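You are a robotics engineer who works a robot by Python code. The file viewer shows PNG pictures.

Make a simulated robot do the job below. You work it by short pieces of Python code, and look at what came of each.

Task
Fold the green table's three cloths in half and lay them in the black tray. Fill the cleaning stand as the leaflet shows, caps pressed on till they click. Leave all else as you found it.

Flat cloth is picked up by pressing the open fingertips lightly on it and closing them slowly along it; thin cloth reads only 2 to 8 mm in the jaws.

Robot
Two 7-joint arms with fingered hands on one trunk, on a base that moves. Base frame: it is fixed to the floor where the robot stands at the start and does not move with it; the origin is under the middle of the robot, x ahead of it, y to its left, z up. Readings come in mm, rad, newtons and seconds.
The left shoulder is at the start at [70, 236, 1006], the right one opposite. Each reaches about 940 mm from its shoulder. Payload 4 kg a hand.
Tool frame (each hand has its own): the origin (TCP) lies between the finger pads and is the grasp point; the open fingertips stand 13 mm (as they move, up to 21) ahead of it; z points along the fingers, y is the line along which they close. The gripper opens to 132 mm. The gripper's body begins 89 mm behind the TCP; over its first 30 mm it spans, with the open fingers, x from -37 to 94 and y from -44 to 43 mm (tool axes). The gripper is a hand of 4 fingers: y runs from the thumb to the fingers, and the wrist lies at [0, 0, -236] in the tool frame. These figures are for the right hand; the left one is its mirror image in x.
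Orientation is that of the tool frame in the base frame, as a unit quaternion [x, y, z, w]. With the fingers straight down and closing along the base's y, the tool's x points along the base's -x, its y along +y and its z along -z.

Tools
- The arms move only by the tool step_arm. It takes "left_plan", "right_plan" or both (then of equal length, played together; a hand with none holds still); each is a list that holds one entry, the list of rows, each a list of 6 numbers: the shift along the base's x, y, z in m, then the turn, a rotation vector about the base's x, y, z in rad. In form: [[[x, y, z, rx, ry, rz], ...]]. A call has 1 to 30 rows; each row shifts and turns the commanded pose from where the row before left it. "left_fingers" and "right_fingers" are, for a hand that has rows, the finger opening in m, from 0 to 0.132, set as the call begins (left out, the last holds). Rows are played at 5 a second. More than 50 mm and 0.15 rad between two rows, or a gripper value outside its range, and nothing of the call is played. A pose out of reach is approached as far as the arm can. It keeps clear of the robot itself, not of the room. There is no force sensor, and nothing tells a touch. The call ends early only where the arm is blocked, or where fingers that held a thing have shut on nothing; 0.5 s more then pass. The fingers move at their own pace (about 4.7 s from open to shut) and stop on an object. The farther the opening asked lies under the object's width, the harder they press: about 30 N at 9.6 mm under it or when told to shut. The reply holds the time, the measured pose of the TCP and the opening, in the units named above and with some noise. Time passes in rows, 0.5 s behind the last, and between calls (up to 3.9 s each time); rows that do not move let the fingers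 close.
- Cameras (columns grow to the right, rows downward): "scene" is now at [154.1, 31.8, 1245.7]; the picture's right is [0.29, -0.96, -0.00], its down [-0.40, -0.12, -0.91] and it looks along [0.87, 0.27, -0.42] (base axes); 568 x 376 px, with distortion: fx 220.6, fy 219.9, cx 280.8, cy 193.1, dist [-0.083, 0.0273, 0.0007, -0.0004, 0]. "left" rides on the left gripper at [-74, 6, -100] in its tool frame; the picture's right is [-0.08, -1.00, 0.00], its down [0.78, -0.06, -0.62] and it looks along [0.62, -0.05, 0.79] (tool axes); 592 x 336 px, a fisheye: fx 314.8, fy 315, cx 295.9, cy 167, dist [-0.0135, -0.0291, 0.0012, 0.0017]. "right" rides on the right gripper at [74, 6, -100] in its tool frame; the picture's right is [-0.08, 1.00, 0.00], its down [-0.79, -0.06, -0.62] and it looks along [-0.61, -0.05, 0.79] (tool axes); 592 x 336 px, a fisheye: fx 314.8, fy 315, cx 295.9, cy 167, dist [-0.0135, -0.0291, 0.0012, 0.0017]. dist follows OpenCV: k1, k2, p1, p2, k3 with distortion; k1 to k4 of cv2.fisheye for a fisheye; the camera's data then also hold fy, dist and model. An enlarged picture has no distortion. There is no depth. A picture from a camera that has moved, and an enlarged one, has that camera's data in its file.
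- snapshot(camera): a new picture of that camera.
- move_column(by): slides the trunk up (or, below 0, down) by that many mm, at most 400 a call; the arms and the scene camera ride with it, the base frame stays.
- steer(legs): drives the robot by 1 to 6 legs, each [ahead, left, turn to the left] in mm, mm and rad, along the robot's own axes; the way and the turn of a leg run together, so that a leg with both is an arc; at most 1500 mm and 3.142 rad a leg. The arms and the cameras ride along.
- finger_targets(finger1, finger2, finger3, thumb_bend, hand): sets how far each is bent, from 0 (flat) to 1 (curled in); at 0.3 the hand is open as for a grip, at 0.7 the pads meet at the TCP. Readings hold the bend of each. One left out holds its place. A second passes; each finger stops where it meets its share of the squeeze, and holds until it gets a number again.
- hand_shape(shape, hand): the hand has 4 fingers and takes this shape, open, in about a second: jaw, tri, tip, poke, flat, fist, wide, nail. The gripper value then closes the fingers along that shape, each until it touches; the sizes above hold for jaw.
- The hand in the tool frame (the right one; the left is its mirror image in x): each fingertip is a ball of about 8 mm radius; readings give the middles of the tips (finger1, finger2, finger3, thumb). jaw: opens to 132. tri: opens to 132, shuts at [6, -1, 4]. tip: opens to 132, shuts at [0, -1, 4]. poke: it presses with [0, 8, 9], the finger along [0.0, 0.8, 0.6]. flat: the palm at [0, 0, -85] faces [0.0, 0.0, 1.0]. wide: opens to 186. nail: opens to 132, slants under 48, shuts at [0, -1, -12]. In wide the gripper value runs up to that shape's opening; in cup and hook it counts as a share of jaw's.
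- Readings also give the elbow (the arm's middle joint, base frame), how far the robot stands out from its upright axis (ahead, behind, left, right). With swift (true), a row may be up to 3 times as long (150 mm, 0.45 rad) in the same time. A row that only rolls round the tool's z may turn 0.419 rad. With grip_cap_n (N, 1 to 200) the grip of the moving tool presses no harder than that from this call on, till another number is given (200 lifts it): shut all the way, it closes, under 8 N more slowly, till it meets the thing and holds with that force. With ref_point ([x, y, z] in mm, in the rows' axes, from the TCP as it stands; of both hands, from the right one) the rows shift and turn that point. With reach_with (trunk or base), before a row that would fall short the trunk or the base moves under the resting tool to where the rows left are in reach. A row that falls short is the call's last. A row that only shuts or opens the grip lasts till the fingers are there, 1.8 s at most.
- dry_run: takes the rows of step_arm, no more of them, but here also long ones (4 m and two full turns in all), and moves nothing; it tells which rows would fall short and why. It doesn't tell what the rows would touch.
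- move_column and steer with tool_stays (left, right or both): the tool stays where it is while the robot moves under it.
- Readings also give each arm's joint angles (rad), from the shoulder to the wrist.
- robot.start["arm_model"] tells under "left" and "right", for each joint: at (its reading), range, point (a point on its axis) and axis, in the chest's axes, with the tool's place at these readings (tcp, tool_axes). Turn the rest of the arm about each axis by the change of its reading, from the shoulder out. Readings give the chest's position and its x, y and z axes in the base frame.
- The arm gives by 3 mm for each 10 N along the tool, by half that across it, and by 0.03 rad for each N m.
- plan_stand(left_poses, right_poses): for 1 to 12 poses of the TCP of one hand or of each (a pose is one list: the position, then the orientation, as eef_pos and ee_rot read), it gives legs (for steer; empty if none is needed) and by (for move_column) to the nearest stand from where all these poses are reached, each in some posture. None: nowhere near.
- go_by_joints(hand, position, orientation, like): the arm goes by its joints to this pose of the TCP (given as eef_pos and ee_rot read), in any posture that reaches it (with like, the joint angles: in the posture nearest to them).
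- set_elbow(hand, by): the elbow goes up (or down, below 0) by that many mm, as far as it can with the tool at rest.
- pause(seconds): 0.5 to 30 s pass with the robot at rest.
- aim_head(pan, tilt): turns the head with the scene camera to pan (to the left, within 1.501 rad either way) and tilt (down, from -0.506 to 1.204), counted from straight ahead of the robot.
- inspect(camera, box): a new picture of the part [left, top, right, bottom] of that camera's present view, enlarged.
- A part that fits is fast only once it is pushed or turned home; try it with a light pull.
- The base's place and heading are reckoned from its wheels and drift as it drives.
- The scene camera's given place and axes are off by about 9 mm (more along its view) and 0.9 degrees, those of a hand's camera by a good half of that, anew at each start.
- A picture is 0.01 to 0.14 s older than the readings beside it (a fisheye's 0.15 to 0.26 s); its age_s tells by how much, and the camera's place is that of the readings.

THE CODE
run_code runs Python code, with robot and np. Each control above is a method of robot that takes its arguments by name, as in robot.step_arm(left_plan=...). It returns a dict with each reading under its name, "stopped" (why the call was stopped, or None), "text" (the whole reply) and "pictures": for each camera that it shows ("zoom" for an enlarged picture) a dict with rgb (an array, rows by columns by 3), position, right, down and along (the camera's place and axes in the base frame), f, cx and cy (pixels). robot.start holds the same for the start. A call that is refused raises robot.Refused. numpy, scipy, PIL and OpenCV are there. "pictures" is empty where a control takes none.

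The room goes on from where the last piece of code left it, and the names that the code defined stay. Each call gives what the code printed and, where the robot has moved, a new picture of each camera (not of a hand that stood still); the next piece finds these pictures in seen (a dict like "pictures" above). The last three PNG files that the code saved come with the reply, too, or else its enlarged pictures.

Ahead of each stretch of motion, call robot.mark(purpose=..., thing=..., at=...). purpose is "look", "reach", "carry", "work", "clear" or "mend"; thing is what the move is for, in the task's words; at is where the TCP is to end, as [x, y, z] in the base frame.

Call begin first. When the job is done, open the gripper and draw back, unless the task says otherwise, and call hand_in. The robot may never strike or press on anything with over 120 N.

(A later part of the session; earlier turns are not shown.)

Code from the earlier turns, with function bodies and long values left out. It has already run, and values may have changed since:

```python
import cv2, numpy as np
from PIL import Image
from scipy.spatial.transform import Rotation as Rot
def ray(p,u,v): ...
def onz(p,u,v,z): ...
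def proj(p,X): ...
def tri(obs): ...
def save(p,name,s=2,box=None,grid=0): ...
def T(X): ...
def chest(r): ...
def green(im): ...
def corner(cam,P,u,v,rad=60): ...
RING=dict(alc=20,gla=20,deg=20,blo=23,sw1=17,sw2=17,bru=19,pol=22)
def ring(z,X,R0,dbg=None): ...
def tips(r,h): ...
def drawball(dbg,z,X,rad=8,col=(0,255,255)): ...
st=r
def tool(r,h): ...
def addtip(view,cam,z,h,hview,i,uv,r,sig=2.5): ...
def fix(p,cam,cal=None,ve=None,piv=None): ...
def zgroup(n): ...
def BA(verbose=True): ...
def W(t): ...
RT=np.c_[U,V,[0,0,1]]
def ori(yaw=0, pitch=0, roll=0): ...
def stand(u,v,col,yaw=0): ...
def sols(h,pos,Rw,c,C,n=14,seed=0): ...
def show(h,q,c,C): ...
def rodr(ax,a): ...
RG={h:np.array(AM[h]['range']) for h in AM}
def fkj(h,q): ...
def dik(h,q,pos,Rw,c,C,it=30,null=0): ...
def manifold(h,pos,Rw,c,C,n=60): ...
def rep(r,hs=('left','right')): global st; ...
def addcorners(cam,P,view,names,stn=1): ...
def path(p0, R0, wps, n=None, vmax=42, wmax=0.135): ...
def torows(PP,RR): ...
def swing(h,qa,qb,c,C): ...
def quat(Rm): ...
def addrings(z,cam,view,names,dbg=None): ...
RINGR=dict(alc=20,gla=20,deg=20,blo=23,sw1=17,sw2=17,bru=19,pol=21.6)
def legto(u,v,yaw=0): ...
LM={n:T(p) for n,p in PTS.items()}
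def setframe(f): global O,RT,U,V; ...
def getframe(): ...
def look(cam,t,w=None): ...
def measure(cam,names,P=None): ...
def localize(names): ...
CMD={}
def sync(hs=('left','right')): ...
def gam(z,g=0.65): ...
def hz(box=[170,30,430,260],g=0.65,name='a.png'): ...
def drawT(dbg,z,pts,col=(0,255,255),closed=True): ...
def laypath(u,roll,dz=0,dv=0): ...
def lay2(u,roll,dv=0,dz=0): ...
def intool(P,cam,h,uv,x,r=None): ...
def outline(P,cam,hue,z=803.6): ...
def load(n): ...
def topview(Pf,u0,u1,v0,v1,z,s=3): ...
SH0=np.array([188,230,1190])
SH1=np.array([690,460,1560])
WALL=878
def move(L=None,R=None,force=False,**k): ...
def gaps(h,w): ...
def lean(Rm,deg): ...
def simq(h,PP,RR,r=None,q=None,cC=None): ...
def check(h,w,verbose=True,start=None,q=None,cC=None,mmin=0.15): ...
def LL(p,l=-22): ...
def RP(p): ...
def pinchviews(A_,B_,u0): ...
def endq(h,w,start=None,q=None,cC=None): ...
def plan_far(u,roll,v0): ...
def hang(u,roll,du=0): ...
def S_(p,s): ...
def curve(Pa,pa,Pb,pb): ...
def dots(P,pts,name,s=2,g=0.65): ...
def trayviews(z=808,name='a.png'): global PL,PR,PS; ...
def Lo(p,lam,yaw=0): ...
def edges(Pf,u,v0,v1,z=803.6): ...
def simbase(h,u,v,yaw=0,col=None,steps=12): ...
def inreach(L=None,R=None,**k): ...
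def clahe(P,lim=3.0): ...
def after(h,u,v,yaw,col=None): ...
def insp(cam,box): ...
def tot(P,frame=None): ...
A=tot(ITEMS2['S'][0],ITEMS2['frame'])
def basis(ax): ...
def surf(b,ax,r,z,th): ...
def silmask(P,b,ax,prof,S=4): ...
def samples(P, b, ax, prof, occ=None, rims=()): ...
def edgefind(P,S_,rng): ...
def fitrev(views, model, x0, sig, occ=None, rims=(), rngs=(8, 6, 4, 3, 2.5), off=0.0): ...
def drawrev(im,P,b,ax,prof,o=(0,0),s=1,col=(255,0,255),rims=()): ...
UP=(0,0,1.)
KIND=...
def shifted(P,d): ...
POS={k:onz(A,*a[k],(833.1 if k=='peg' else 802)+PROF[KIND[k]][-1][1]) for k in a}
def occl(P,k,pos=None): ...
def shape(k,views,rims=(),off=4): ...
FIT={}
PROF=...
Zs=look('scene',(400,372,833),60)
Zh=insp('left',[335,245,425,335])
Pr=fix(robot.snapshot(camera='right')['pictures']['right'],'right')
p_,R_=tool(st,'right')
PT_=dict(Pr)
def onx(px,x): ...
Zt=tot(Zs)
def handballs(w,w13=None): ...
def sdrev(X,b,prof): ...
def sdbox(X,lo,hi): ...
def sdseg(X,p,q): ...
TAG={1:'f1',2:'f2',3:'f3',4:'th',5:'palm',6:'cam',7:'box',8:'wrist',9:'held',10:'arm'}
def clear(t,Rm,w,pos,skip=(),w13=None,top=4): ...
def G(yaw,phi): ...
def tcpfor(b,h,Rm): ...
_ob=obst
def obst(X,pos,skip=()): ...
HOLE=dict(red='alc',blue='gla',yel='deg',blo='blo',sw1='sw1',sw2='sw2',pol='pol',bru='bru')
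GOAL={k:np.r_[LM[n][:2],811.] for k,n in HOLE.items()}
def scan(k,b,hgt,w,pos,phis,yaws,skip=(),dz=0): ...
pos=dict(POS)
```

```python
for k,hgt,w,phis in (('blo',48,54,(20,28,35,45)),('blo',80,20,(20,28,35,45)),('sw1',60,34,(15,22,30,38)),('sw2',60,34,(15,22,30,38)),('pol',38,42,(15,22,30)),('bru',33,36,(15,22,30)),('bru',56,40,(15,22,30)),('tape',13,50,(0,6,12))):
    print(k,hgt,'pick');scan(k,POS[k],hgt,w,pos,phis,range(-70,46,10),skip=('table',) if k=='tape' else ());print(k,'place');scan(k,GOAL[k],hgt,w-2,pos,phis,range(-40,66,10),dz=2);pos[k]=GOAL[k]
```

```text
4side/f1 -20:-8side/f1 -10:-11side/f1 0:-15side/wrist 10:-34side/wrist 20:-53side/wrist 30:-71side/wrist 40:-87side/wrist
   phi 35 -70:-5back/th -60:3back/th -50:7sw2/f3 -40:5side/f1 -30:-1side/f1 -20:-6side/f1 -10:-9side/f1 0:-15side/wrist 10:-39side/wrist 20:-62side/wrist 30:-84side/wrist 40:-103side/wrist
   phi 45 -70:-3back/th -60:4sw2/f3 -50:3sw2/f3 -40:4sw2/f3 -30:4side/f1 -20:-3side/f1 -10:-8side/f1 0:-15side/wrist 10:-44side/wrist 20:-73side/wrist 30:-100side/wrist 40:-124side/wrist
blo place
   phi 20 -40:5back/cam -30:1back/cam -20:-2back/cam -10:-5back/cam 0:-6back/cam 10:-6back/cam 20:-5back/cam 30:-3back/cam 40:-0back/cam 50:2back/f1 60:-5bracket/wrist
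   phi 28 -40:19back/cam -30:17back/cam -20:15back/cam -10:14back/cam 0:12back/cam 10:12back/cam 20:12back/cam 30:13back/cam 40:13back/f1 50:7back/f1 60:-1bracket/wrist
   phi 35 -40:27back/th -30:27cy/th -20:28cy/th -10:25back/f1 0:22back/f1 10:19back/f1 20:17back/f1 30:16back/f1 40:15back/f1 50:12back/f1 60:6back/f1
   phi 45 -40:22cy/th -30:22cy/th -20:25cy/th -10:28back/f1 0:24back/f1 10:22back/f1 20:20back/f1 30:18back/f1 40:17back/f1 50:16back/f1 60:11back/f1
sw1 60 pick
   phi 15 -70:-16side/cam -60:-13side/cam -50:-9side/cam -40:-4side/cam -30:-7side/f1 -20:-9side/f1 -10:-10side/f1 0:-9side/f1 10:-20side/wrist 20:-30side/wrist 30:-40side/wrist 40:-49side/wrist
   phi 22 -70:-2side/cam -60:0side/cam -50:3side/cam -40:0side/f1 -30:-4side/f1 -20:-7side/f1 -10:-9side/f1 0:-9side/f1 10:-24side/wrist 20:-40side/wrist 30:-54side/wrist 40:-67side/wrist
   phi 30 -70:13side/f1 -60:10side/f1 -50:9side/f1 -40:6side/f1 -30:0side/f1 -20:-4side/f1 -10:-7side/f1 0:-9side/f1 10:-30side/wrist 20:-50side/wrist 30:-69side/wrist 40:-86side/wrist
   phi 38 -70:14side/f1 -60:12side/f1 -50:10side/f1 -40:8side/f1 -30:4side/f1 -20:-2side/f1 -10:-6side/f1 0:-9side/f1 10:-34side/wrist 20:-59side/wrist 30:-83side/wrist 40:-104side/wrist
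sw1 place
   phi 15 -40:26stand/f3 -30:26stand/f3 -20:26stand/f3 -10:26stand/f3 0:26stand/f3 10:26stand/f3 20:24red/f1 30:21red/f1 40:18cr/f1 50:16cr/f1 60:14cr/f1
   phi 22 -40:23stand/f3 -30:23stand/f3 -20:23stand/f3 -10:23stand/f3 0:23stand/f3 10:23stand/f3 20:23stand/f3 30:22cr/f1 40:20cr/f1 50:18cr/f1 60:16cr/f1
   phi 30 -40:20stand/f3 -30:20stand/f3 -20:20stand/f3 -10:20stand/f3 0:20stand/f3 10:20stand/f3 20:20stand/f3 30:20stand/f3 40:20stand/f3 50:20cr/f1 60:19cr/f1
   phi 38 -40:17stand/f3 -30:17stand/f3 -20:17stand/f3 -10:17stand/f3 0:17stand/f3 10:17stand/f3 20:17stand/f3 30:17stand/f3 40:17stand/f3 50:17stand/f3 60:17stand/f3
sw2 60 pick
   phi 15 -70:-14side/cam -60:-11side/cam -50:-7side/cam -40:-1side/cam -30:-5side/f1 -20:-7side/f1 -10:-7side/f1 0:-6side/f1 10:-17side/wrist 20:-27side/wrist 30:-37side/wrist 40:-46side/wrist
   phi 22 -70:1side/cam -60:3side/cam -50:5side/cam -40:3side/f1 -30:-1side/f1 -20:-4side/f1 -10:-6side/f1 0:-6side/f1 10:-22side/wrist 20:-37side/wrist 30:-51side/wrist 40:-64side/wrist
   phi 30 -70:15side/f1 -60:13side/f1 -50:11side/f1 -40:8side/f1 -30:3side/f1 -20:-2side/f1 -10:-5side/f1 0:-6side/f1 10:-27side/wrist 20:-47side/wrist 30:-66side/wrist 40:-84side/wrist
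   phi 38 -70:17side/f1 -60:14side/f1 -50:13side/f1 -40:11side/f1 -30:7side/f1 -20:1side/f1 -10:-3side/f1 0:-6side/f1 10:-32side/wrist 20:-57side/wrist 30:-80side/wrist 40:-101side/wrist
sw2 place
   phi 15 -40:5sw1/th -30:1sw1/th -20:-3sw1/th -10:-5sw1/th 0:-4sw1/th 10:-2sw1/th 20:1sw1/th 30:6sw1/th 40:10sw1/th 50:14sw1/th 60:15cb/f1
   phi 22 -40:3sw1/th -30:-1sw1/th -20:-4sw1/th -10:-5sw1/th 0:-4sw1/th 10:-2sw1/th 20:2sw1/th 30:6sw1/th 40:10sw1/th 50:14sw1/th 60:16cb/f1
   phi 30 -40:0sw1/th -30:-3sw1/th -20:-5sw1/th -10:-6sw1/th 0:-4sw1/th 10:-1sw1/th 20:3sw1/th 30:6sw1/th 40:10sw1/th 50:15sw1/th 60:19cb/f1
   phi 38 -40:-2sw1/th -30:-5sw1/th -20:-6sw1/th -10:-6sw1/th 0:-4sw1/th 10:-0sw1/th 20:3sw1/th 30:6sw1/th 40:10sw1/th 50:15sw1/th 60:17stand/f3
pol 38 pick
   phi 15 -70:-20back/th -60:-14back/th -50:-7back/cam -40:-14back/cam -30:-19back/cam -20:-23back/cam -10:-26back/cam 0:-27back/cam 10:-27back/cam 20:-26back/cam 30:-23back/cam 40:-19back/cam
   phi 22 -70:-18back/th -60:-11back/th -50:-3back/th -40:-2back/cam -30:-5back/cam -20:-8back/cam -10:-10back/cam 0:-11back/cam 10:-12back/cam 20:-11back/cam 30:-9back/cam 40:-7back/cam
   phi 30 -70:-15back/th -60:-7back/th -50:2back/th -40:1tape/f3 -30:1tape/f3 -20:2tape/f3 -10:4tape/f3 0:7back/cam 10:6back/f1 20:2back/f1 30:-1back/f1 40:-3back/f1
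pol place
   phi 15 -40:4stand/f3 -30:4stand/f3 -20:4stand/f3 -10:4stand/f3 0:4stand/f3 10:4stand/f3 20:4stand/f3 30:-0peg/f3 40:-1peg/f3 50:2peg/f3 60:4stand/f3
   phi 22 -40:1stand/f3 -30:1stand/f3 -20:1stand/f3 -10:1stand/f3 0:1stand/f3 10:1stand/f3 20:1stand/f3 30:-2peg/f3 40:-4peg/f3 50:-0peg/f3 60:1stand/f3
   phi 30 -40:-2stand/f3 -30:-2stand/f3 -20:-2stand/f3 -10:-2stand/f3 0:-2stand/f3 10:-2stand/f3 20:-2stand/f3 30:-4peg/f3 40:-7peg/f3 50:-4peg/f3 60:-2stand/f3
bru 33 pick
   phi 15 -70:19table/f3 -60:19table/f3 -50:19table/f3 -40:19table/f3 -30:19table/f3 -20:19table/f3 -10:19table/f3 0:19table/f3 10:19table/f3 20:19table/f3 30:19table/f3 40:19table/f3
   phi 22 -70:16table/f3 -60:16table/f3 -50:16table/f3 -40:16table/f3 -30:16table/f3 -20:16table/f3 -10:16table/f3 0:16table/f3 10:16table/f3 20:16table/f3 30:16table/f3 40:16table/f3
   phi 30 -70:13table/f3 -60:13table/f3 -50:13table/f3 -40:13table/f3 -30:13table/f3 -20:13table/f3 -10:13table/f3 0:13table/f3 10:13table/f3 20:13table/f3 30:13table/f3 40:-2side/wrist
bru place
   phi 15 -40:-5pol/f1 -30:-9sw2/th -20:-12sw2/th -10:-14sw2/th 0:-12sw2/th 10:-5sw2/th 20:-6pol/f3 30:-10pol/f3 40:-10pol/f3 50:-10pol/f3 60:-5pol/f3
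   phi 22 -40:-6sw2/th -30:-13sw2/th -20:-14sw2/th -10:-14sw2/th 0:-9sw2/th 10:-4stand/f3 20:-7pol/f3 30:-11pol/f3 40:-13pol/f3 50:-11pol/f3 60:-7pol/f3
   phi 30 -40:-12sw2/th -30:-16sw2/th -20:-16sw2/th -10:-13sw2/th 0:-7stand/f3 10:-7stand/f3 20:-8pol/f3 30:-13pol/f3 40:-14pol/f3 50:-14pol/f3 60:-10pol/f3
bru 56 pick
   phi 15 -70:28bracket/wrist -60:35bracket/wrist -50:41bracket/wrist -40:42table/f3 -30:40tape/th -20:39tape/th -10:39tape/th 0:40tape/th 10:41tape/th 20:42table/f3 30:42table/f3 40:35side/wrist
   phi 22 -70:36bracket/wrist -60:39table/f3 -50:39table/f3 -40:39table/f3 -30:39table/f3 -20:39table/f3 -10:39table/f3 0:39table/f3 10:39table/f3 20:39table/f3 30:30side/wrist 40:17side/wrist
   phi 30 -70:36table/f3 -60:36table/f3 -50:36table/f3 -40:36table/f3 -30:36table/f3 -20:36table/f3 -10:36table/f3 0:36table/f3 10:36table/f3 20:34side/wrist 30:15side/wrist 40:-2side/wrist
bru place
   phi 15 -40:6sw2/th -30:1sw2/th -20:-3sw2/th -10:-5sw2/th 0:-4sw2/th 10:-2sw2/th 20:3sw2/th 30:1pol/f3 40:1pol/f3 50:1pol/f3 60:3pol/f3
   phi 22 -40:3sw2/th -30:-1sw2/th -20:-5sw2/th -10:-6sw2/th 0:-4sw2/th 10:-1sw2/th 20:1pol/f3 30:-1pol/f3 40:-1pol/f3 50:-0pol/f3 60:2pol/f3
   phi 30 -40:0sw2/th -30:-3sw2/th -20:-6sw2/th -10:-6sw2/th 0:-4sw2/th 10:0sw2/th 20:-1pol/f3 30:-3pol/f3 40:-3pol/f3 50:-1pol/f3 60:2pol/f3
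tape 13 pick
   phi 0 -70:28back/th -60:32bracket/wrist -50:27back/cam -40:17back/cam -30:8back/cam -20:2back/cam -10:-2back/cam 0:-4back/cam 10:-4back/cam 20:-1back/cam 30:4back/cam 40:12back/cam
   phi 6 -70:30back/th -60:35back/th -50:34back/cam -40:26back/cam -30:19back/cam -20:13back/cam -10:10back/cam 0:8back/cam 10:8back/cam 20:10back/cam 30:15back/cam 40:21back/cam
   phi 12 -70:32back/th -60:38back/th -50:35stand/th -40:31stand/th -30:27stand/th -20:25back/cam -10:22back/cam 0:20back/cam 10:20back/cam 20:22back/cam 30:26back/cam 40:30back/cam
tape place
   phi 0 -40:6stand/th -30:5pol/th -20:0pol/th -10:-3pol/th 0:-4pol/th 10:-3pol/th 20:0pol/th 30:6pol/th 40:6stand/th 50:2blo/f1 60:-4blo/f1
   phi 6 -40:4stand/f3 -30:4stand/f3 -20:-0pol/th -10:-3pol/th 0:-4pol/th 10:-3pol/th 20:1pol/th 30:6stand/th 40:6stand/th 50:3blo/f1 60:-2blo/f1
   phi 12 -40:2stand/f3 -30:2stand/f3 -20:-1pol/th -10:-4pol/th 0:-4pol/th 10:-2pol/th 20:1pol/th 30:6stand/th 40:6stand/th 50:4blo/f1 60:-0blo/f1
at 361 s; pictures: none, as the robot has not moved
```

```python
def armclear(h,q,c,C):
    P=np.array([T(C@x+c) for x in fkj(h,q)[2]]);pts=np.r_[np.linspace(P[3],P[4],8),np.linspace(P[4],P[5],3),P[6:7]]
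    return sdbox(pts,SH0,SH1).min(),WALL-np.r_[pts,P[:3]][:,0].max(),P
KEY=[(tcpfor(POS['red'],46,G(0,30)),G(0,30)),(tcpfor(GOAL['red'],76,G(10,30)),G(10,30)),(tcpfor(GOAL['red'],46,G(10,30)),G(10,30)),(tcpfor(POS['blue'],48,G(-45,30)),G(-45,30)),(tcpfor(GOAL['blue'],48,G(25,30)),G(25,30)),
     (tcpfor(POS['yel'],46,G(-25,30)),G(-25,30)),(tcpfor(GOAL['yel'],46,G(25,30)),G(25,30)),(tcpfor(POS['cb'],19,G(-50,30)),G(-50,30)),(tcpfor(GOAL['cr'],44,G(0,30)),G(0,30)),(tcpfor(POS['blo'],80,G(-50,35)),G(-50,35)),(tcpfor(POS['blo'],150,G(-50,38)),G(-50,38)),
     (tcpfor(POS['sw1'],60,G(-50,33)),G(-50,33)),(tcpfor(GOAL['sw2'],60,G(40,33)),G(40,33)),(tcpfor(POS['tape'],13,G(0,10)),G(0,10)),(tcpfor(GOAL['tape'],46,G(30,10)),G(30,10))]
def survey(u,v,yaw,col,verbose=False):
    c,C=stand(u,v,col,yaw);q=np.array(st['right_joint angles']);q[6]-=0;lo,hi=RG['right'].T;p,Rm=after('right',u,v,yaw,col)[0];res=[]
    for t,Rn in KEY:
        PP,RR=path(p,Rm,[(W(t),Rn)],vmax=60,wmax=.14);q,e=simq('right',PP,RR,q=q,cC=(c,C))[-1];p,Rm=W(t),Rn;sg,wg,P=armclear('right',q,c,C);el=C.T@(W(P[3])-c)
        res.append((e,np.minimum(q-lo,hi-q).min(),sg,wg,-el[1],q[3],q[1]))
        if verbose: print(t.round(),show('right',q,c,C),round(sg),round(wg),el.round())
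    r_=np.array(res);print((u,v,yaw,col),'err %.1f marg %.2f(%d) shelf %.0f wall %.0f elbow-out %.0f q4min %.2f q2min %.2f'%(r_[:,0].max(),r_[:,1].min(),r_[:,1].argmin(),r_[:,2].min(),r_[:,3].min(),r_[:,4].min(),r_[:,5].min(),r_[:,6].min()))
for u in (330,400,460):
    for v in (-300,-350):
        for yaw in (0,-15):
            for col in (377,250): survey(u,v,yaw,col)
```

```text
(330, -300, 0, 377) err 0.0 marg 0.16(1) shelf 57 wall 125 elbow-out 143 q4min 0.94 q2min -0.25
(330, -300, 0, 250) err 0.1 marg 0.04(12) shelf 57 wall 125 elbow-out 113 q4min 1.24 q2min -0.37
(330, -300, -15, 377) err 0.1 marg 0.03(1) shelf 46 wall 125 elbow-out 94 q4min 0.27 q2min -0.37
(330, -300, -15, 250) err 0.1 marg 0.02(1) shelf 57 wall 125 elbow-out 90 q4min 0.87 q2min -0.39
(330, -350, 0, 377) err 0.0 marg 0.14(1) shelf 55 wall 125 elbow-out 138 q4min 0.54 q2min -0.27
(330, -350, 0, 250) err 0.1 marg 0.05(12) shelf 57 wall 125 elbow-out 122 q4min 0.97 q2min -0.35
(330, -350, -15, 377) err 757.3 marg 0.00(2) shelf -103 wall -1 elbow-out 88 q4min 0.03 q2min -0.40
(330, -350, -15, 250) err 1.9 marg 0.00(1) shelf 57 wall 125 elbow-out 87 q4min 0.28 q2min -0.40
(400, -300, 0, 377) err 0.1 marg 0.11(1) shelf 57 wall 125 elbow-out 123 q4min 0.88 q2min -0.29
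(400, -300, 0, 250) err 0.1 marg 0.06(12) shelf 57 wall 64 elbow-out 116 q4min 1.20 q2min -0.34
(400, -300, -15, 377) err 1649.3 marg 0.00(1) shelf 38 wall -167 elbow-out 73 q4min 0.03 q2min -0.40
(400, -300, -15, 250) err 16.0 marg 0.00(1) shelf 57 wall 92 elbow-out 80 q4min 0.75 q2min -0.40
(400, -350, 0, 377) err 0.0 marg 0.08(1) shelf 57 wall 120 elbow-out 117 q4min 0.41 q2min -0.32
(400, -350, 0, 250) err 0.1 marg 0.09(1) shelf 57 wall 92 elbow-out 118 q4min 0.94 q2min -0.31
(400, -350, -15, 377) err 786.8 marg 0.00(1) shelf -53 wall -41 elbow-out 85 q4min 0.03 q2min -0.40
(400, -350, -15, 250) err 166.5 marg 0.00(1) shelf 57 wall 97 elbow-out 80 q4min 0.17 q2min -0.40
(460, -300, 0, 377) err 0.1 marg 0.05(1) shelf 57 wall 33 elbow-out 100 q4min 0.63 q2min -0.35
(460, -300, 0, 250) err 0.1 marg 0.08(1) shelf 57 wall 4 elbow-out 109 q4min 1.04 q2min -0.32
(460, -300, -15, 377) err 1610.0 marg 0.00(1) shelf 56 wall -347 elbow-out 72 q4min 0.03 q2min -0.40
(460, -300, -15, 250) err 139.1 marg 0.00(1) shelf 57 wall 40 elbow-out 79 q4min 0.53 q2min -0.40
(460, -350, 0, 377) err 756.4 marg 0.00(1) shelf 71 wall 7 elbow-out 85 q4min 0.03 q2min -0.40
(460, -350, 0, 250) err 0.1 marg 0.02(1) shelf 57 wall 40 elbow-out 95 q4min 0.71 q2min -0.38
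(460, -350, -15, 377) err 427.2 marg 0.00(1) shelf -53 wall 21 elbow-out 76 q4min 0.03 q2min -0.40
(460, -350, -15, 250) err 337.3 marg 0.00(1) shelf 14 wall 38 elbow-out 75 q4min 0.03 q2min -0.40
at 361 s; pictures: none, as the robot has not moved
```

```python
for u in (200,260,320):
    for v in (-295,-335):
        for yaw in (0,10):
            for col in (377,280): survey(u,v,yaw,col)
survey(260,-300,0,377,True)
```

```text
(200, -295, 0, 377) err 0.0 marg 0.11(0) shelf 50 wall 125 elbow-out 156 q4min 0.57 q2min -0.29
(200, -295, 0, 280) err 0.0 marg 0.03(12) shelf 57 wall 125 elbow-out 122 q4min 0.91 q2min -0.37
(200, -295, 10, 377) err 0.0 marg 0.10(0) shelf 54 wall 125 elbow-out 158 q4min 0.84 q2min -0.30
(200, -295, 10, 280) err 0.0 marg 0.07(14) shelf 57 wall 125 elbow-out 144 q4min 1.07 q2min -0.31
(200, -335, 0, 377) err 15.5 marg 0.16(0) shelf 43 wall 127 elbow-out 169 q4min 0.24 q2min -0.24
(200, -335, 0, 280) err 0.0 marg 0.05(12) shelf 54 wall 125 elbow-out 131 q4min 0.58 q2min -0.35
(200, -335, 10, 377) err 0.0 marg 0.14(12) shelf 41 wall 125 elbow-out 169 q4min 0.44 q2min -0.26
(200, -335, 10, 280) err 0.0 marg 0.10(12) shelf 56 wall 125 elbow-out 150 q4min 0.83 q2min -0.31
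(260, -295, 0, 377) err 0.0 marg 0.13(0) shelf 54 wall 125 elbow-out 156 q4min 0.81 q2min -0.27
(260, -295, 0, 280) err 0.0 marg 0.01(12) shelf 57 wall 125 elbow-out 110 q4min 1.08 q2min -0.40
(260, -295, 10, 377) err 0.1 marg 0.11(0) shelf 57 wall 125 elbow-out 155 q4min 1.03 q2min -0.29
(260, -295, 10, 280) err 0.0 marg 0.06(14) shelf 57 wall 125 elbow-out 133 q4min 1.23 q2min -0.33
(260, -335, 0, 377) err 0.0 marg 0.16(0) shelf 48 wall 125 elbow-out 159 q4min 0.40 q2min -0.24
(260, -335, 0, 280) err 0.0 marg 0.04(12) shelf 57 wall 125 elbow-out 124 q4min 0.83 q2min -0.36
(260, -335, 10, 377) err 0.0 marg 0.13(0) shelf 51 wall 125 elbow-out 163 q4min 0.75 q2min -0.27
(260, -335, 10, 280) err 0.0 marg 0.07(12) shelf 57 wall 125 elbow-out 136 q4min 1.02 q2min -0.34
(320, -295, 0, 377) err 0.0 marg 0.17(1) shelf 57 wall 125 elbow-out 147 q4min 0.95 q2min -0.23
(320, -295, 0, 280) err 0.0 marg 0.02(12) shelf 57 wall 125 elbow-out 111 q4min 1.20 q2min -0.38
(320, -295, 10, 377) err 0.0 marg 0.14(0) shelf 57 wall 125 elbow-out 159 q4min 1.13 q2min -0.26
(320, -295, 10, 280) err 0.0 marg 0.05(12) shelf 57 wall 125 elbow-out 122 q4min 1.34 q2min -0.36
(320, -335, 0, 377) err 0.0 marg 0.15(1) shelf 55 wall 125 elbow-out 143 q4min 0.67 q2min -0.25
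(320, -335, 0, 280) err 0.0 marg 0.06(12) shelf 57 wall 125 elbow-out 126 q4min 0.98 q2min -0.34
(320, -335, 10, 377) err 0.0 marg 0.17(0) shelf 54 wall 125 elbow-out 167 q4min 0.90 q2min -0.24
(320, -335, 10, 280) err 0.0 marg 0.06(12) shelf 57 wall 125 elbow-out 129 q4min 1.14 q2min -0.34
[571. 260. 852.] [ 0.05 -0.27  0.41  1.75  0.09 -1.21  1.  ] marg 0.13 elbow [ 417. -183. 1047.] j5 [ 531.   75. 1050.] 160 307 [ 112. -157. -336.]
[346. 404. 891.] [ 0.41 -0.19 -0.17  1.26  0.31 -1.15  1.29] marg 0.21 elbow [ 424.  -64. 1084.] j5 [ 360.  210. 1089.] 94 381 [ 231. -164. -299.]
[346. 404. 861.] [ 0.41 -0.18 -0.16  1.18  0.23 -1.08  1.36] marg 0.22 elbow [ 429.  -64. 1083.] j5 [ 365.  210. 1064.] 124 381 [ 231. -169. -300.]
[690. 410. 854.] [ 0.59  0.08  0.08  0.9   0.58 -1.    1.68] marg 0.48 elbow [ 525.   -9. 1114.] j5 [ 556.  266. 1063.] 120 252 [ 286. -265. -269.]
[402. 404. 863.] [ 0.41 -0.16  0.13  1.21 -0.16 -1.15  1.19] marg 0.25 elbow [ 446.  -61. 1081.] j5 [ 459.  219. 1062.] 122 381 [ 234. -186. -302.]
[765. 404. 852.] [ 0.55  0.16  0.4   0.95  0.15 -0.98  1.42] marg 0.56 elbow [ 563.  -24. 1109.] j5 [ 673.  231. 1062.] 126 151 [ 271. -303. -274.]
[458. 404. 861.] [ 0.43 -0.12  0.27  1.21 -0.26 -1.17  1.15] marg 0.28 elbow [ 462.  -57. 1082.] j5 [ 512.  219. 1059.] 124 366 [ 238. -202. -301.]
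[772. 280. 825.] [ 0.24  0.1   0.28  1.32  0.54 -1.07  1.61] marg 0.50 elbow [ 541. -117. 1056.] j5 [ 623.  151. 1028.] 162 176 [ 178. -281. -327.]
[345. 404. 918.] [ 0.45 -0.15 -0.33  1.28  0.51 -1.22  1.42] marg 0.25 elbow [ 434.  -53. 1089.] j5 [ 334.  210. 1110.] 67 381 [ 242. -174. -294.]
[833. 409. 886.] [ 0.67  0.23  0.24  0.78  0.46 -0.89  1.67] marg 0.63 elbow [ 582.    6. 1140.] j5 [ 673.  267. 1085.] 97 125 [ 301. -322. -243.]
[833. 409. 956.] [ 0.62  0.24  0.17  1.03  0.58 -1.05  1.59] marg 0.64 elbow [ 584.   -7. 1129.] j5 [ 662.  264. 1131.] 54 131 [ 288. -324. -254.]
[827. 273. 866.] [ 0.24  0.14  0.38  1.39  0.5  -1.1   1.53] marg 0.54 elbow [ 556. -116. 1059.] j5 [ 667.  143. 1056.] 137 127 [ 179. -296. -324.]
[392. 334. 875.] [ 0.27 -0.24  0.34  1.46 -0.64 -1.28  1.19] marg 0.16 elbow [ 424. -108. 1064.] j5 [ 499.  163. 1054.] 117 379 [ 187. -164. -319.]
[665. 359. 819.] [ 0.56  0.18  0.28  0.9  -0.23 -1.32  1.47] marg 0.58 elbow [ 568.  -21. 1112.] j5 [ 657.  241. 1058.] 127 213 [ 274. -308. -271.]
[555. 335. 884.] [ 0.47  0.    0.33  1.28 -0.52 -1.61  1.26] marg 0.39 elbow [ 507.  -44. 1088.] j5 [ 592.  225. 1100.] 74 286 [ 251. -247. -295.]
(260, -300, 0, 377) err 0.0 marg 0.13(0) shelf 54 wall 125 elbow-out 157 q4min 0.78 q2min -0.27
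at 361 s; pictures: none, as the robot has not moved
```

```python
def swivel(h,q,p,Rm,c,C,q2):
    q=np.array(q,float)
    for k in range(80):
        n=np.linalg.svd(fkj(h,q)[3])[2][-1];d=q2-q[1]
        if abs(d)<.01: break
        q=q+n*np.clip(d/n[1],-.05,.05);q,e=dik(h,q,p,Rm,c,C)
    return q
KEY[10]=(tcpfor(POS['blo'],120,G(-50,35)),G(-50,35))
def survey(u,v,yaw,col,q2,verbose=False):
    c,C=stand(u,v,col,yaw);lo,hi=RG['right'].T;p,Rm=W(KEY[0][0]),KEY[0][1];q,e=dik('right',[0.1,-.1,0.1,1.7,0.1,-1.2,1.],p,Rm,c,C);q=swivel('right',q,p,Rm,c,C,q2);res=[]
    for t,Rn in KEY:
        PP,RR=path(p,Rm,[(W(t),Rn)],vmax=60,wmax=.14);q,e=simq('right',PP,RR,q=q,cC=(c,C))[-1];p,Rm=W(t),Rn;sg,wg,P=armclear('right',q,c,C);el=C.T@(W(P[3])-c)
        res.append((e,np.minimum(q-lo,hi-q).min(),sg,wg,-el[1],q[3],q[1],np.abs(q[4])))
        if verbose: print(t.round(),show('right',q,c,C),round(sg),round(wg),el.round())
    r_=np.array(res);print((u,v,yaw,col,q2),'err %.1f marg %.2f(%d) shelf %.0f(%d) wall %.0f elbow-out %.0f q4min %.2f q2min %.2f q5 %.2f'%(r_[:,0].max(),r_[:,1].min(),r_[:,1].argmin(),r_[:,2].min(),r_[:,2].argmin(),r_[:,3].min(),r_[:,4].min(),r_[:,5].min(),r_[:,6].min(),r_[:,7].max()))
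for u,v,yaw in ((280,-320,0),(340,-320,0),(340,-320,8)):
    for col in (377,300,230):
        for q2 in (0.05,0.3): survey(u,v,yaw,col,q2)
```

```text
(280, -320, 0, 377, 0.05) err 0.0 marg 0.32(12) shelf 67(8) wall 125 elbow-out 203 q4min 0.73 q2min -0.08 q5 0.77
(280, -320, 0, 377, 0.3) err 0.0 marg 0.21(14) shelf 67(8) wall 125 elbow-out 234 q4min 0.64 q2min 0.04 q5 1.25
(280, -320, 0, 300, 0.05) err 0.0 marg 0.16(14) shelf 67(8) wall 125 elbow-out 220 q4min 0.91 q2min -0.08 q5 1.25
(280, -320, 0, 300, 0.3) err 0.0 marg 0.14(14) shelf 67(8) wall 125 elbow-out 227 q4min 0.86 q2min -0.08 q5 1.30
(280, -320, 0, 230, 0.05) err 0.0 marg 0.05(14) shelf 67(8) wall 125 elbow-out 125 q4min 1.06 q2min -0.34 q5 0.92
(280, -320, 0, 230, 0.3) err 0.0 marg 0.05(14) shelf 67(8) wall 125 elbow-out 129 q4min 1.03 q2min -0.32 q5 1.21
(340, -320, 0, 377, 0.05) err 0.0 marg 0.23(2) shelf 67(8) wall 125 elbow-out 164 q4min 0.85 q2min -0.17 q5 0.53
(340, -320, 0, 377, 0.3) err 0.0 marg 0.29(14) shelf 67(8) wall 125 elbow-out 201 q4min 0.77 q2min -0.05 q5 1.17
(340, -320, 0, 300, 0.05) err 0.0 marg 0.15(12) shelf 67(8) wall 125 elbow-out 155 q4min 1.11 q2min -0.25 q5 0.69
(340, -320, 0, 300, 0.3) err 0.1 marg 0.17(14) shelf 67(8) wall 125 elbow-out 201 q4min 0.99 q2min -0.14 q5 1.20
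(340, -320, 0, 230, 0.05) err 0.1 marg 0.04(12) shelf 67(8) wall 125 elbow-out 115 q4min 1.21 q2min -0.36 q5 0.61
(340, -320, 0, 230, 0.3) err 0.0 marg 0.05(12) shelf 67(8) wall 125 elbow-out 116 q4min 1.12 q2min -0.35 q5 1.20
(340, -320, 8, 377, 0.05) err 0.1 marg 0.29(12) shelf 67(8) wall 125 elbow-out 202 q4min 1.04 q2min -0.12 q5 0.63
(340, -320, 8, 377, 0.3) err 0.0 marg 0.22(14) shelf 67(8) wall 125 elbow-out 250 q4min 0.96 q2min 0.08 q5 1.24
(340, -320, 8, 300, 0.05) err 0.1 marg 0.12(14) shelf 67(8) wall 125 elbow-out 184 q4min 1.22 q2min -0.18 q5 1.03
(340, -320, 8, 300, 0.3) err 0.1 marg 0.10(14) shelf 67(8) wall 125 elbow-out 207 q4min 1.15 q2min -0.14 q5 1.20
(340, -320, 8, 230, 0.05) err 0.0 marg 0.01(14) shelf 67(8) wall 125 elbow-out 132 q4min 1.36 q2min -0.32 q5 0.58
(340, -320, 8, 230, 0.3) err 0.1 marg 0.01(14) shelf 67(8) wall 125 elbow-out 151 q4min 1.25 q2min -0.25 q5 1.23
at 361 s; pictures: none, as the robot has not moved
```

```python
def checkall(h,w,wid,pos,skip=(),held=None,start=None,q=None,cC=None,verbose=True):
    # hand (right only) and held thing against everything, along the path
    PP,RR=path(*(start or CMD[h]),[(W(t),Rm) for t,Rm in w],vmax=5,wmax=.03);S=handballs(wid)
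    if h=='left': S=S*[-1,1,1,1,1]
    if held is not None: S=np.r_[S,held]
    best={}
    for i,(p,Rm) in enumerate(zip(PP,RR.as_matrix())):
        X=S[:,:3]@(RT.T@Rm).T+T(p)
        for k,d in obst(X,pos,skip).items():
            d=d-S[:,3];j=d.argmin();key=k
            if key not in best or d[j]<best[key][0]: best[key]=(round(float(d[j]),1),k,TAG[int(S[j,4])],T(p).round().astype(int).tolist())
    o=sorted(best.values())[:5]
    if verbose: print('  clear',o)
    return o[0][0]
du,dv=300-181.7,-315+388.6
RLpark=RT@Rot.from_euler('z',32,degrees=True).as_matrix()@RT.T@lean(ori(0,0,180),-27);print((RT.T@RLpark).round(2))
Lw=[((150-du,212-dv,893),RLpark)];Rw=[((340,135,920),ori(0,24,-45)),((560-du,150-dv,905),G(0,30))]
check('left',Lw);check('right',Rw);inreach(L=Lw,R=Rw)
checkall('left',[((150,212,893),RLpark)],132,POS,start=(W((150,211,893)),RLpark))
PP,RR=path(*CMD['right'],[(W(t),Rm) for t,Rm in Rw],vmax=20,wmax=.08);q=simq('right',PP,RR)[-1][0]
check('right',[KEY[0]],start=(W((560,150,905)),G(0,30)),q=q,cC=stand(300,-315,377,0))
```

```text
[[ 0.76  0.53  0.39]
 [ 0.47 -0.85  0.24]
 [ 0.45 -0.   -0.89]]
left OK shelf gap 156, wall gap 806, err 0.1, margin 0.50 (j5) end [ 1.33  0.85 -1.94  1.79 -0.58 -0.19 -0.23] marg 0.62 elbow [-293.  -75. 1312.] j5 [ -99.   73. 1171.]
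right BAD shelf gap 106, wall gap 408, err 0.1, margin 0.14 (j2) end [-0.28 -0.26  0.13  2.17  0.37 -1.32  0.94] marg 0.14 elbow [ 335. -376. 1051.] j5 [ 397. -105. 1096.]
every row is in reach
  clear [(37.4, 'tray', 'th', [150, 211, 893]), (68.1, 'table', 'f1', [150, 211, 893]), (115.4, 'shelf', 'wrist', [150, 212, 893]), (165.6, 'back', 'th', [150, 212, 893]), (173.6, 'stand', 'f3', [150, 212, 893])]
right BAD shelf gap 160, wall gap 307, err 0.1, margin 0.15 (j2) end [ 0.02 -0.17  0.21  1.73  0.13 -1.19  1.18] marg 0.23 elbow [ 483. -206. 1041.] j5 [ 543.   69. 1048.]
at 361 s; pictures: scene
```

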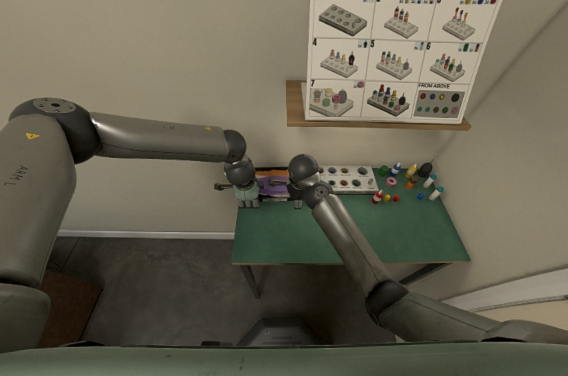

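```python
cC1=stand(300,-315,377,0);p,Rm=W(KEY[0][0]),KEY[0][1]
q,e=dik('right',[0.1,-.1,0.1,1.7,0.1,-1.2,1.],p,Rm,*cC1);q=swivel('right',q,p,Rm,*cC1,0.08)
PP,RR=path(p,Rm,[(W((565,175,900)),G(0,30))],vmax=20);qt=simq('right',PP,RR,q=q,cC=cC1)[-1][0];print(show('right',qt,*cC1))
c,C=chest(st);tg=W((565-du,175-dv,900));qt,e=dik('right',qt,tg,G(0,30),c,C);q0=np.array(st['right_joint angles'])
for t in np.linspace(0,1,6):
    qq=q0+t*(qt-q0);pp,Rr,_,_=fkj('right',qq);print(T(C@pp+c).round(),np.round(armclear('right',qq,c,C)[:2]),clear(T(C@pp+c),C@Rr,22,POS,top=1))
robot.mark(purpose='clear',thing='purple cloth',at=list(W(Lw[-1][0])))
r=move(L=Lw,lf=132,vmax=30,wmax=.1)
```

```text
[-0.22 -0.04  0.19  2.08 -0.41 -1.32  1.81] marg 0.37 elbow [ 530. -290. 1038.] j5 [ 583.  -17. 1085.]
[230. 202. 928.] [109. 458.] [(np.float64(52.1), 'shelf', 'wrist')]
[256. 193. 921.] [128. 458.] [(np.float64(71.4), 'shelf', 'wrist')]
[293. 180. 913.] [153. 458.] [(np.float64(87.2), 'tray', 'f1')]
[339. 161. 906.] [184. 458.] [(np.float64(86.0), 'table', 'f3')]
[391. 135. 901.] [221. 452.] [(np.float64(77.9), 'table', 'f3')]
[447. 101. 900.] [256. 413.] [(np.float64(74.2), 'table', 'f3')]
t 364.1 stopped None base [ 181.7 -388.6] 0.3 chest z 1382.1
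  left [ 29.7 138.  892.8] z [ 0.385  0.245 -0.89 ] y [ 0.529 -0.849 -0.005] w 131.5 bend [0.3, 0.3, 0.3, 0.3] q [ 1.34  0.86 -1.95  1.81 -0.58 -0.2  -0.23] elbow [-296.  -77. 1313.]
   off cmd left [-2.  -0.4 -0.2] rot [ 0.35  0.02 -0.08] [[-22.8, 74.4, 5.8], [-0.4, 73.7, 5.5], [23.6, 73.5, 5.4], [0.1, -75.7, 4.1]]
at 364 s; pictures: scene, left
```

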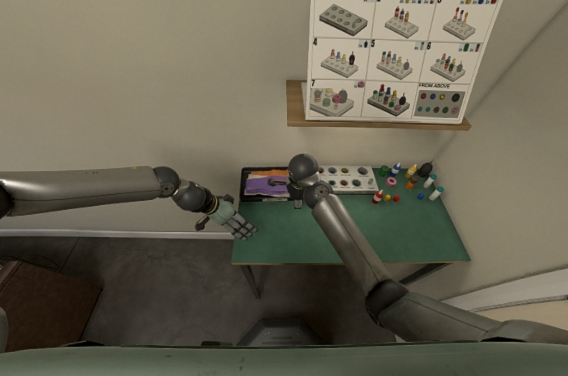

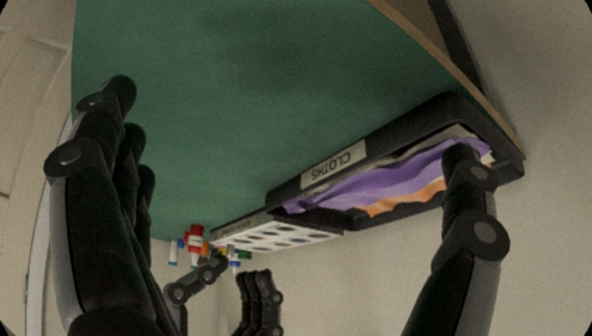

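```python
robot.mark(purpose='reach',thing='red bottle',at=list(W((571,260,852))))
r=robot.go_by_joints(hand='right',position=list(tg),orientation=quat(G(0,30)),like=[float(x) for x in qt]);rep(r);sync(('right',))
PS=look('scene',(150,350,825),80);save(clahe(PS,2),'a.png',1.8,grid=50)
Image.fromarray(clahe(topview(PS,0,300,250,450,824,s=3),2)).save('b.png')
print(legto(300,-315,0))
```

```text
t 366.2 stopped None base [ 181.7 -388.6] 0.3 chest z 1382.7
  left [ 30.  138.1 892.7] z [ 0.385  0.245 -0.89 ] y [ 0.529 -0.849 -0.005] w 131.5 bend [0.3, 0.3, 0.3, 0.3] q [ 1.34  0.85 -1.95  1.8  -0.57 -0.2  -0.23] elbow [-295.  -77. 1313.]
  right [446.5 101.3 900.2] z [-0.002  0.502 -0.865] y [ 1.     0.001 -0.002] w 21.6 bend [0.63, 0.63, 0.64, 0.64] q [-0.24 -0.07  0.2   2.1  -0.36 -1.31  1.73] elbow [ 401. -368. 1039.]
[73.29433299393703, -118.46318964434037, -0.0049059541205225266]
at 366 s; pictures: scene, right, a.png, b.png
```

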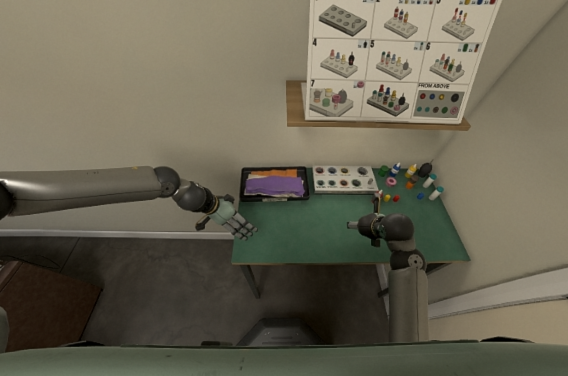

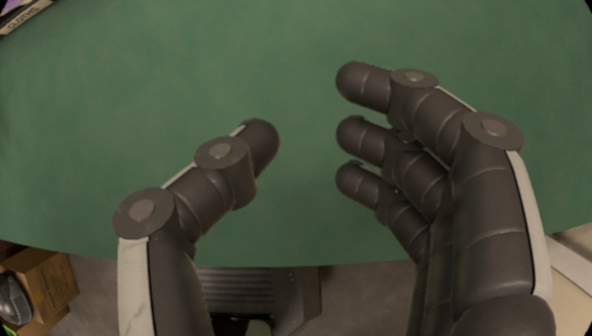

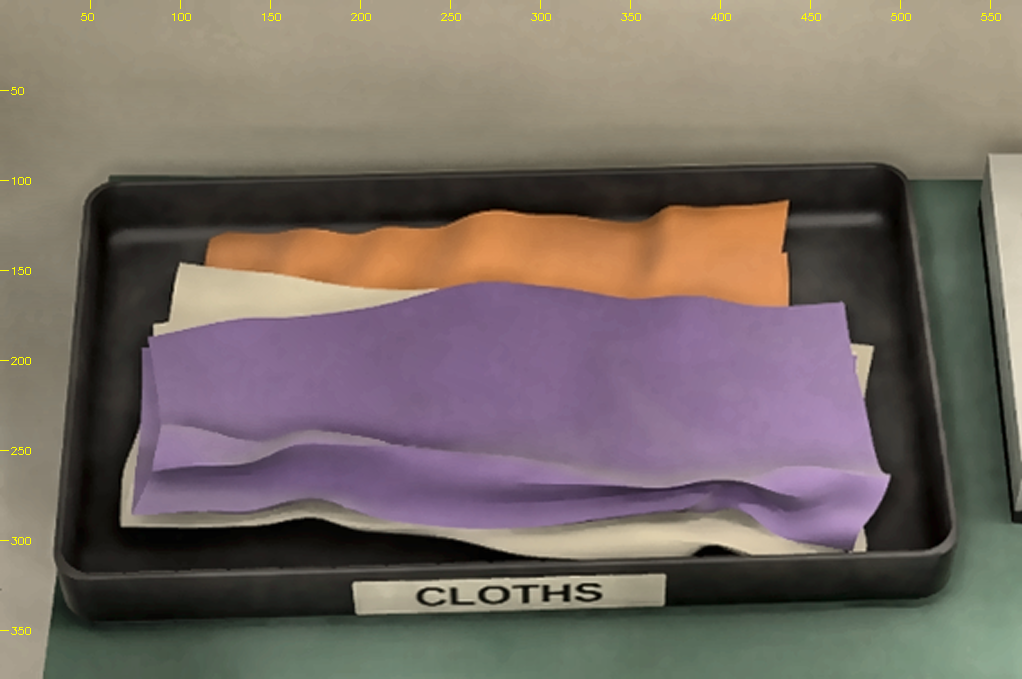

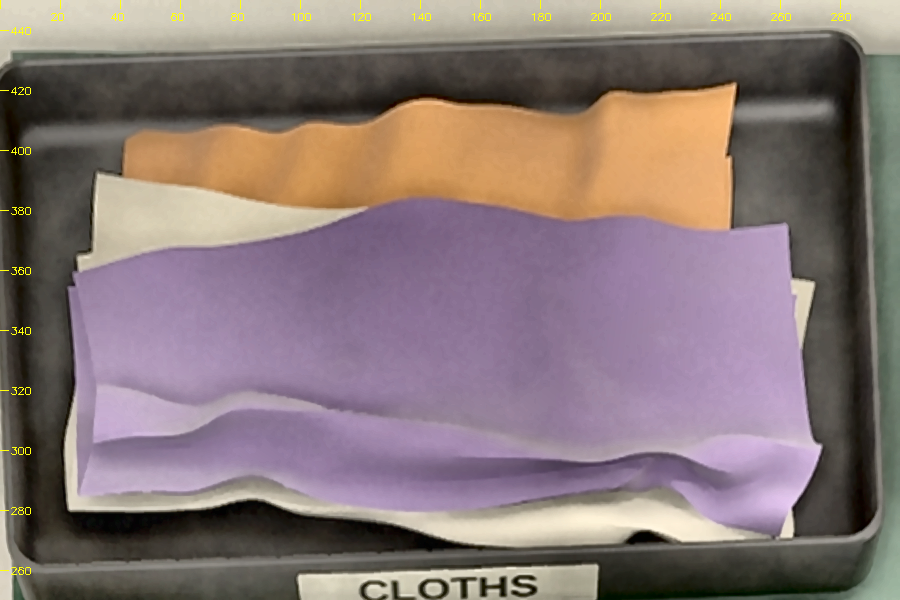

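```python
r=robot.steer(legs=[legto(300,-315,0)]);rep(r)
localize(['alc','gla','deg','blo','sw1','sw2','bru','pol']);rep(st);sync()
A2=tot(look('scene',(700,350,835),95));save(gam(A2,.7),'a.png',2,grid=50)
```

```text
t 368.1 stopped None base [ 305.  -313.8] 0.1 chest z 1382.8
  left [153.  210.9 892.2] z [ 0.388  0.239 -0.89 ] y [ 0.524 -0.852 -0.001] w 131.5 bend [0.3, 0.3, 0.3, 0.3] q [ 1.33  0.85 -1.95  1.8  -0.57 -0.19 -0.23] elbow [-174.   -1. 1313.]
  right [569.  172.2 900.1] z [ 0.     0.501 -0.866] y [ 1.    -0.003 -0.001] w 21.6 bend [0.63, 0.63, 0.64, 0.64] q [-0.24 -0.07  0.2   2.1  -0.36 -1.31  1.73] elbow [ 522. -296. 1039.]
frame change [-0.059 -1.042] 0.10597518690522763 {'alc': [0.2, -0.1], 'gla': [0.1, -0.0], 'deg': [-0.1, 0.1], 'blo': [-0.3, -0.0], 'sw1': [0.2, 0.1], 'sw2': [0.1, 0.0], 'bru': [-0.0, -0.0], 'pol': [-0.1, -0.1]}
t 368.1 stopped None base [ 304.3 -313.3] -0.1 chest z 1382.8
  left [153.4 211.6 892.2] z [ 0.388  0.238 -0.89 ] y [ 0.522 -0.853 -0.001] w 131.5 bend [0.3, 0.3, 0.3, 0.3] q [ 1.33  0.85 -1.95  1.8  -0.57 -0.19 -0.23] elbow [-174.    0. 1313.]
  right [569.3 172.2 900.1] z [ 0.001  0.501 -0.866] y [ 1.    -0.005 -0.001] w 21.6 bend [0.63, 0.63, 0.64, 0.64] q [-0.24 -0.07  0.2   2.1  -0.36 -1.31  1.73] elbow [ 521. -296. 1039.]
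at 368 s; pictures: scene, right, left, a.png
```

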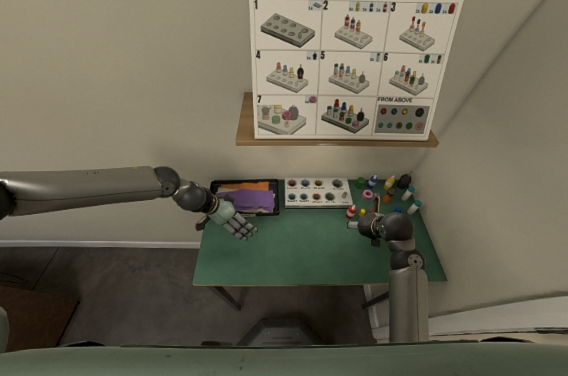

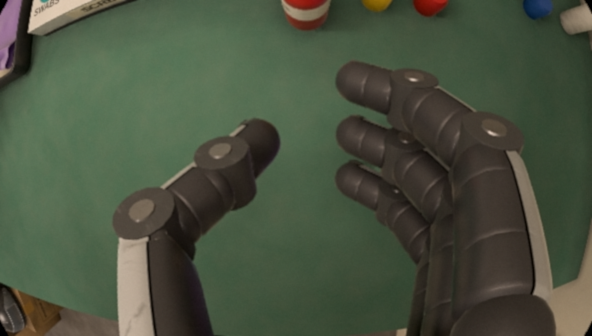

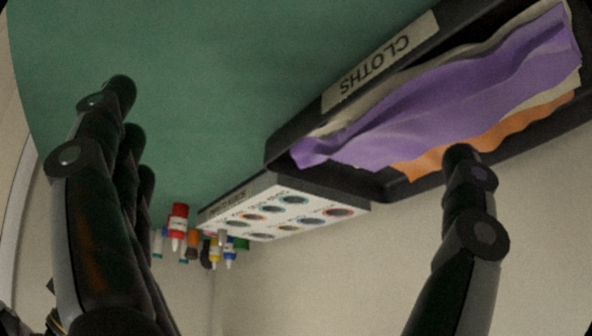

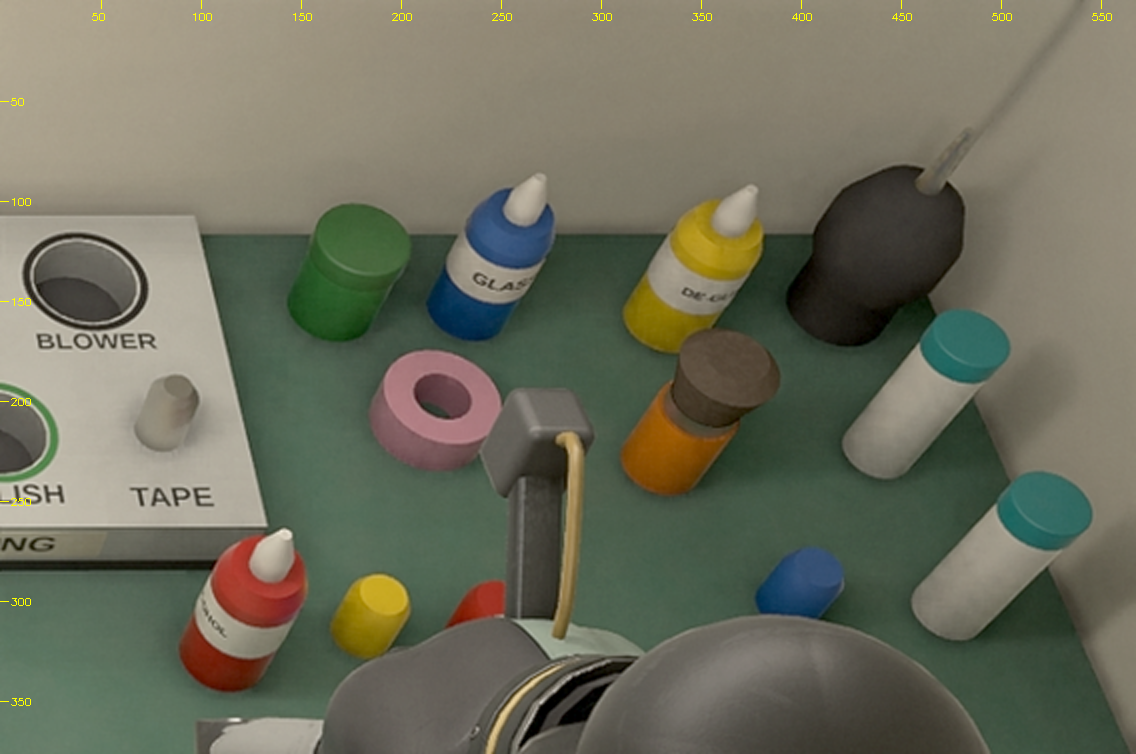

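```python
def locate(k,views,b0=None,rims=(),rngs=(8,6,4,3,2.5),occ=None,pos=None):
    b0=np.array((pos or POS)[k] if b0 is None else b0,float);pr=PROF[KIND[k]]
    x,o,e=fitrev(views,lambda x:((x[0],x[1],b0[2]),UP,pr),b0[:2],[20,20],occ=occ,rims=rims,rngs=rngs);return np.r_[x,b0[2]],e
im=cv2.resize(gam(A2,.7),None,fx=2,fy=2)
hand=np.zeros(A2['rgb'].shape[:2],np.uint8);hand[190:,237:298]=1;hand[304:,255:]=1;hand[322:,150:]=1
for k in POS:
    if k=='cr': continue
    b,e=locate(k,[A2],occ=[occl(A2,k)|hand]);print(k,b.round(1),(b-POS[k]).round(1),round(e,2));POS[k]=b;drawrev(im,A2,b,UP,PROF[KIND[k]],s=2)
Image.fromarray(im).save('a.png')
ZL=tot(insp('left',[190,160,380,270]));im=cv2.resize(gam(ZL,.7),None,fx=2,fy=2)
for n in RING: drawrev(im,ZL,LM[n],UP,[(RINGR[n],0),(RINGR[n],.01)],s=2)
Image.fromarray(im).save('b.png');print(ZL['rgb'].shape,ZL['f'])
```

```text
red [571.  262.7 802. ] [-0.   0.7  0. ] 0.31
blue [693.3 413.6 802. ] [1.8 2.1 0. ] 0.47
yel [767.5 407.3 802. ] [1.5 1.3 0. ] 0.25
blo [834.3 412.5 802. ] [-0.4  2.1  0. ] 0.4
pol [641.  414.4 802. ] [0.7 0.3 0. ] 0.36
tape [665.2 360.3 802. ] [-0.2  0.2  0. ] 0.21
bru [747.3 342.4 802. ] [ 2.1 -0.7  0. ] 0.26
sw1 [830.2 278.7 802. ] [1.5 3.7 0. ] 0.25
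sw2 [828.4 346.9 802. ] [2.2 2.  0. ] 0.25
cy [621.2 271.  802. ] [-0.8 -0.7  0. ] 0.26
cb [774.1 281.5 802. ] [0.7 0.4 0. ] 0.18
peg [554.1 335.7 833.1] [-1.  -0.2  0. ] 0.21
(592, 592, 3) 909.5
at 368 s; pictures: a.png, b.png
```

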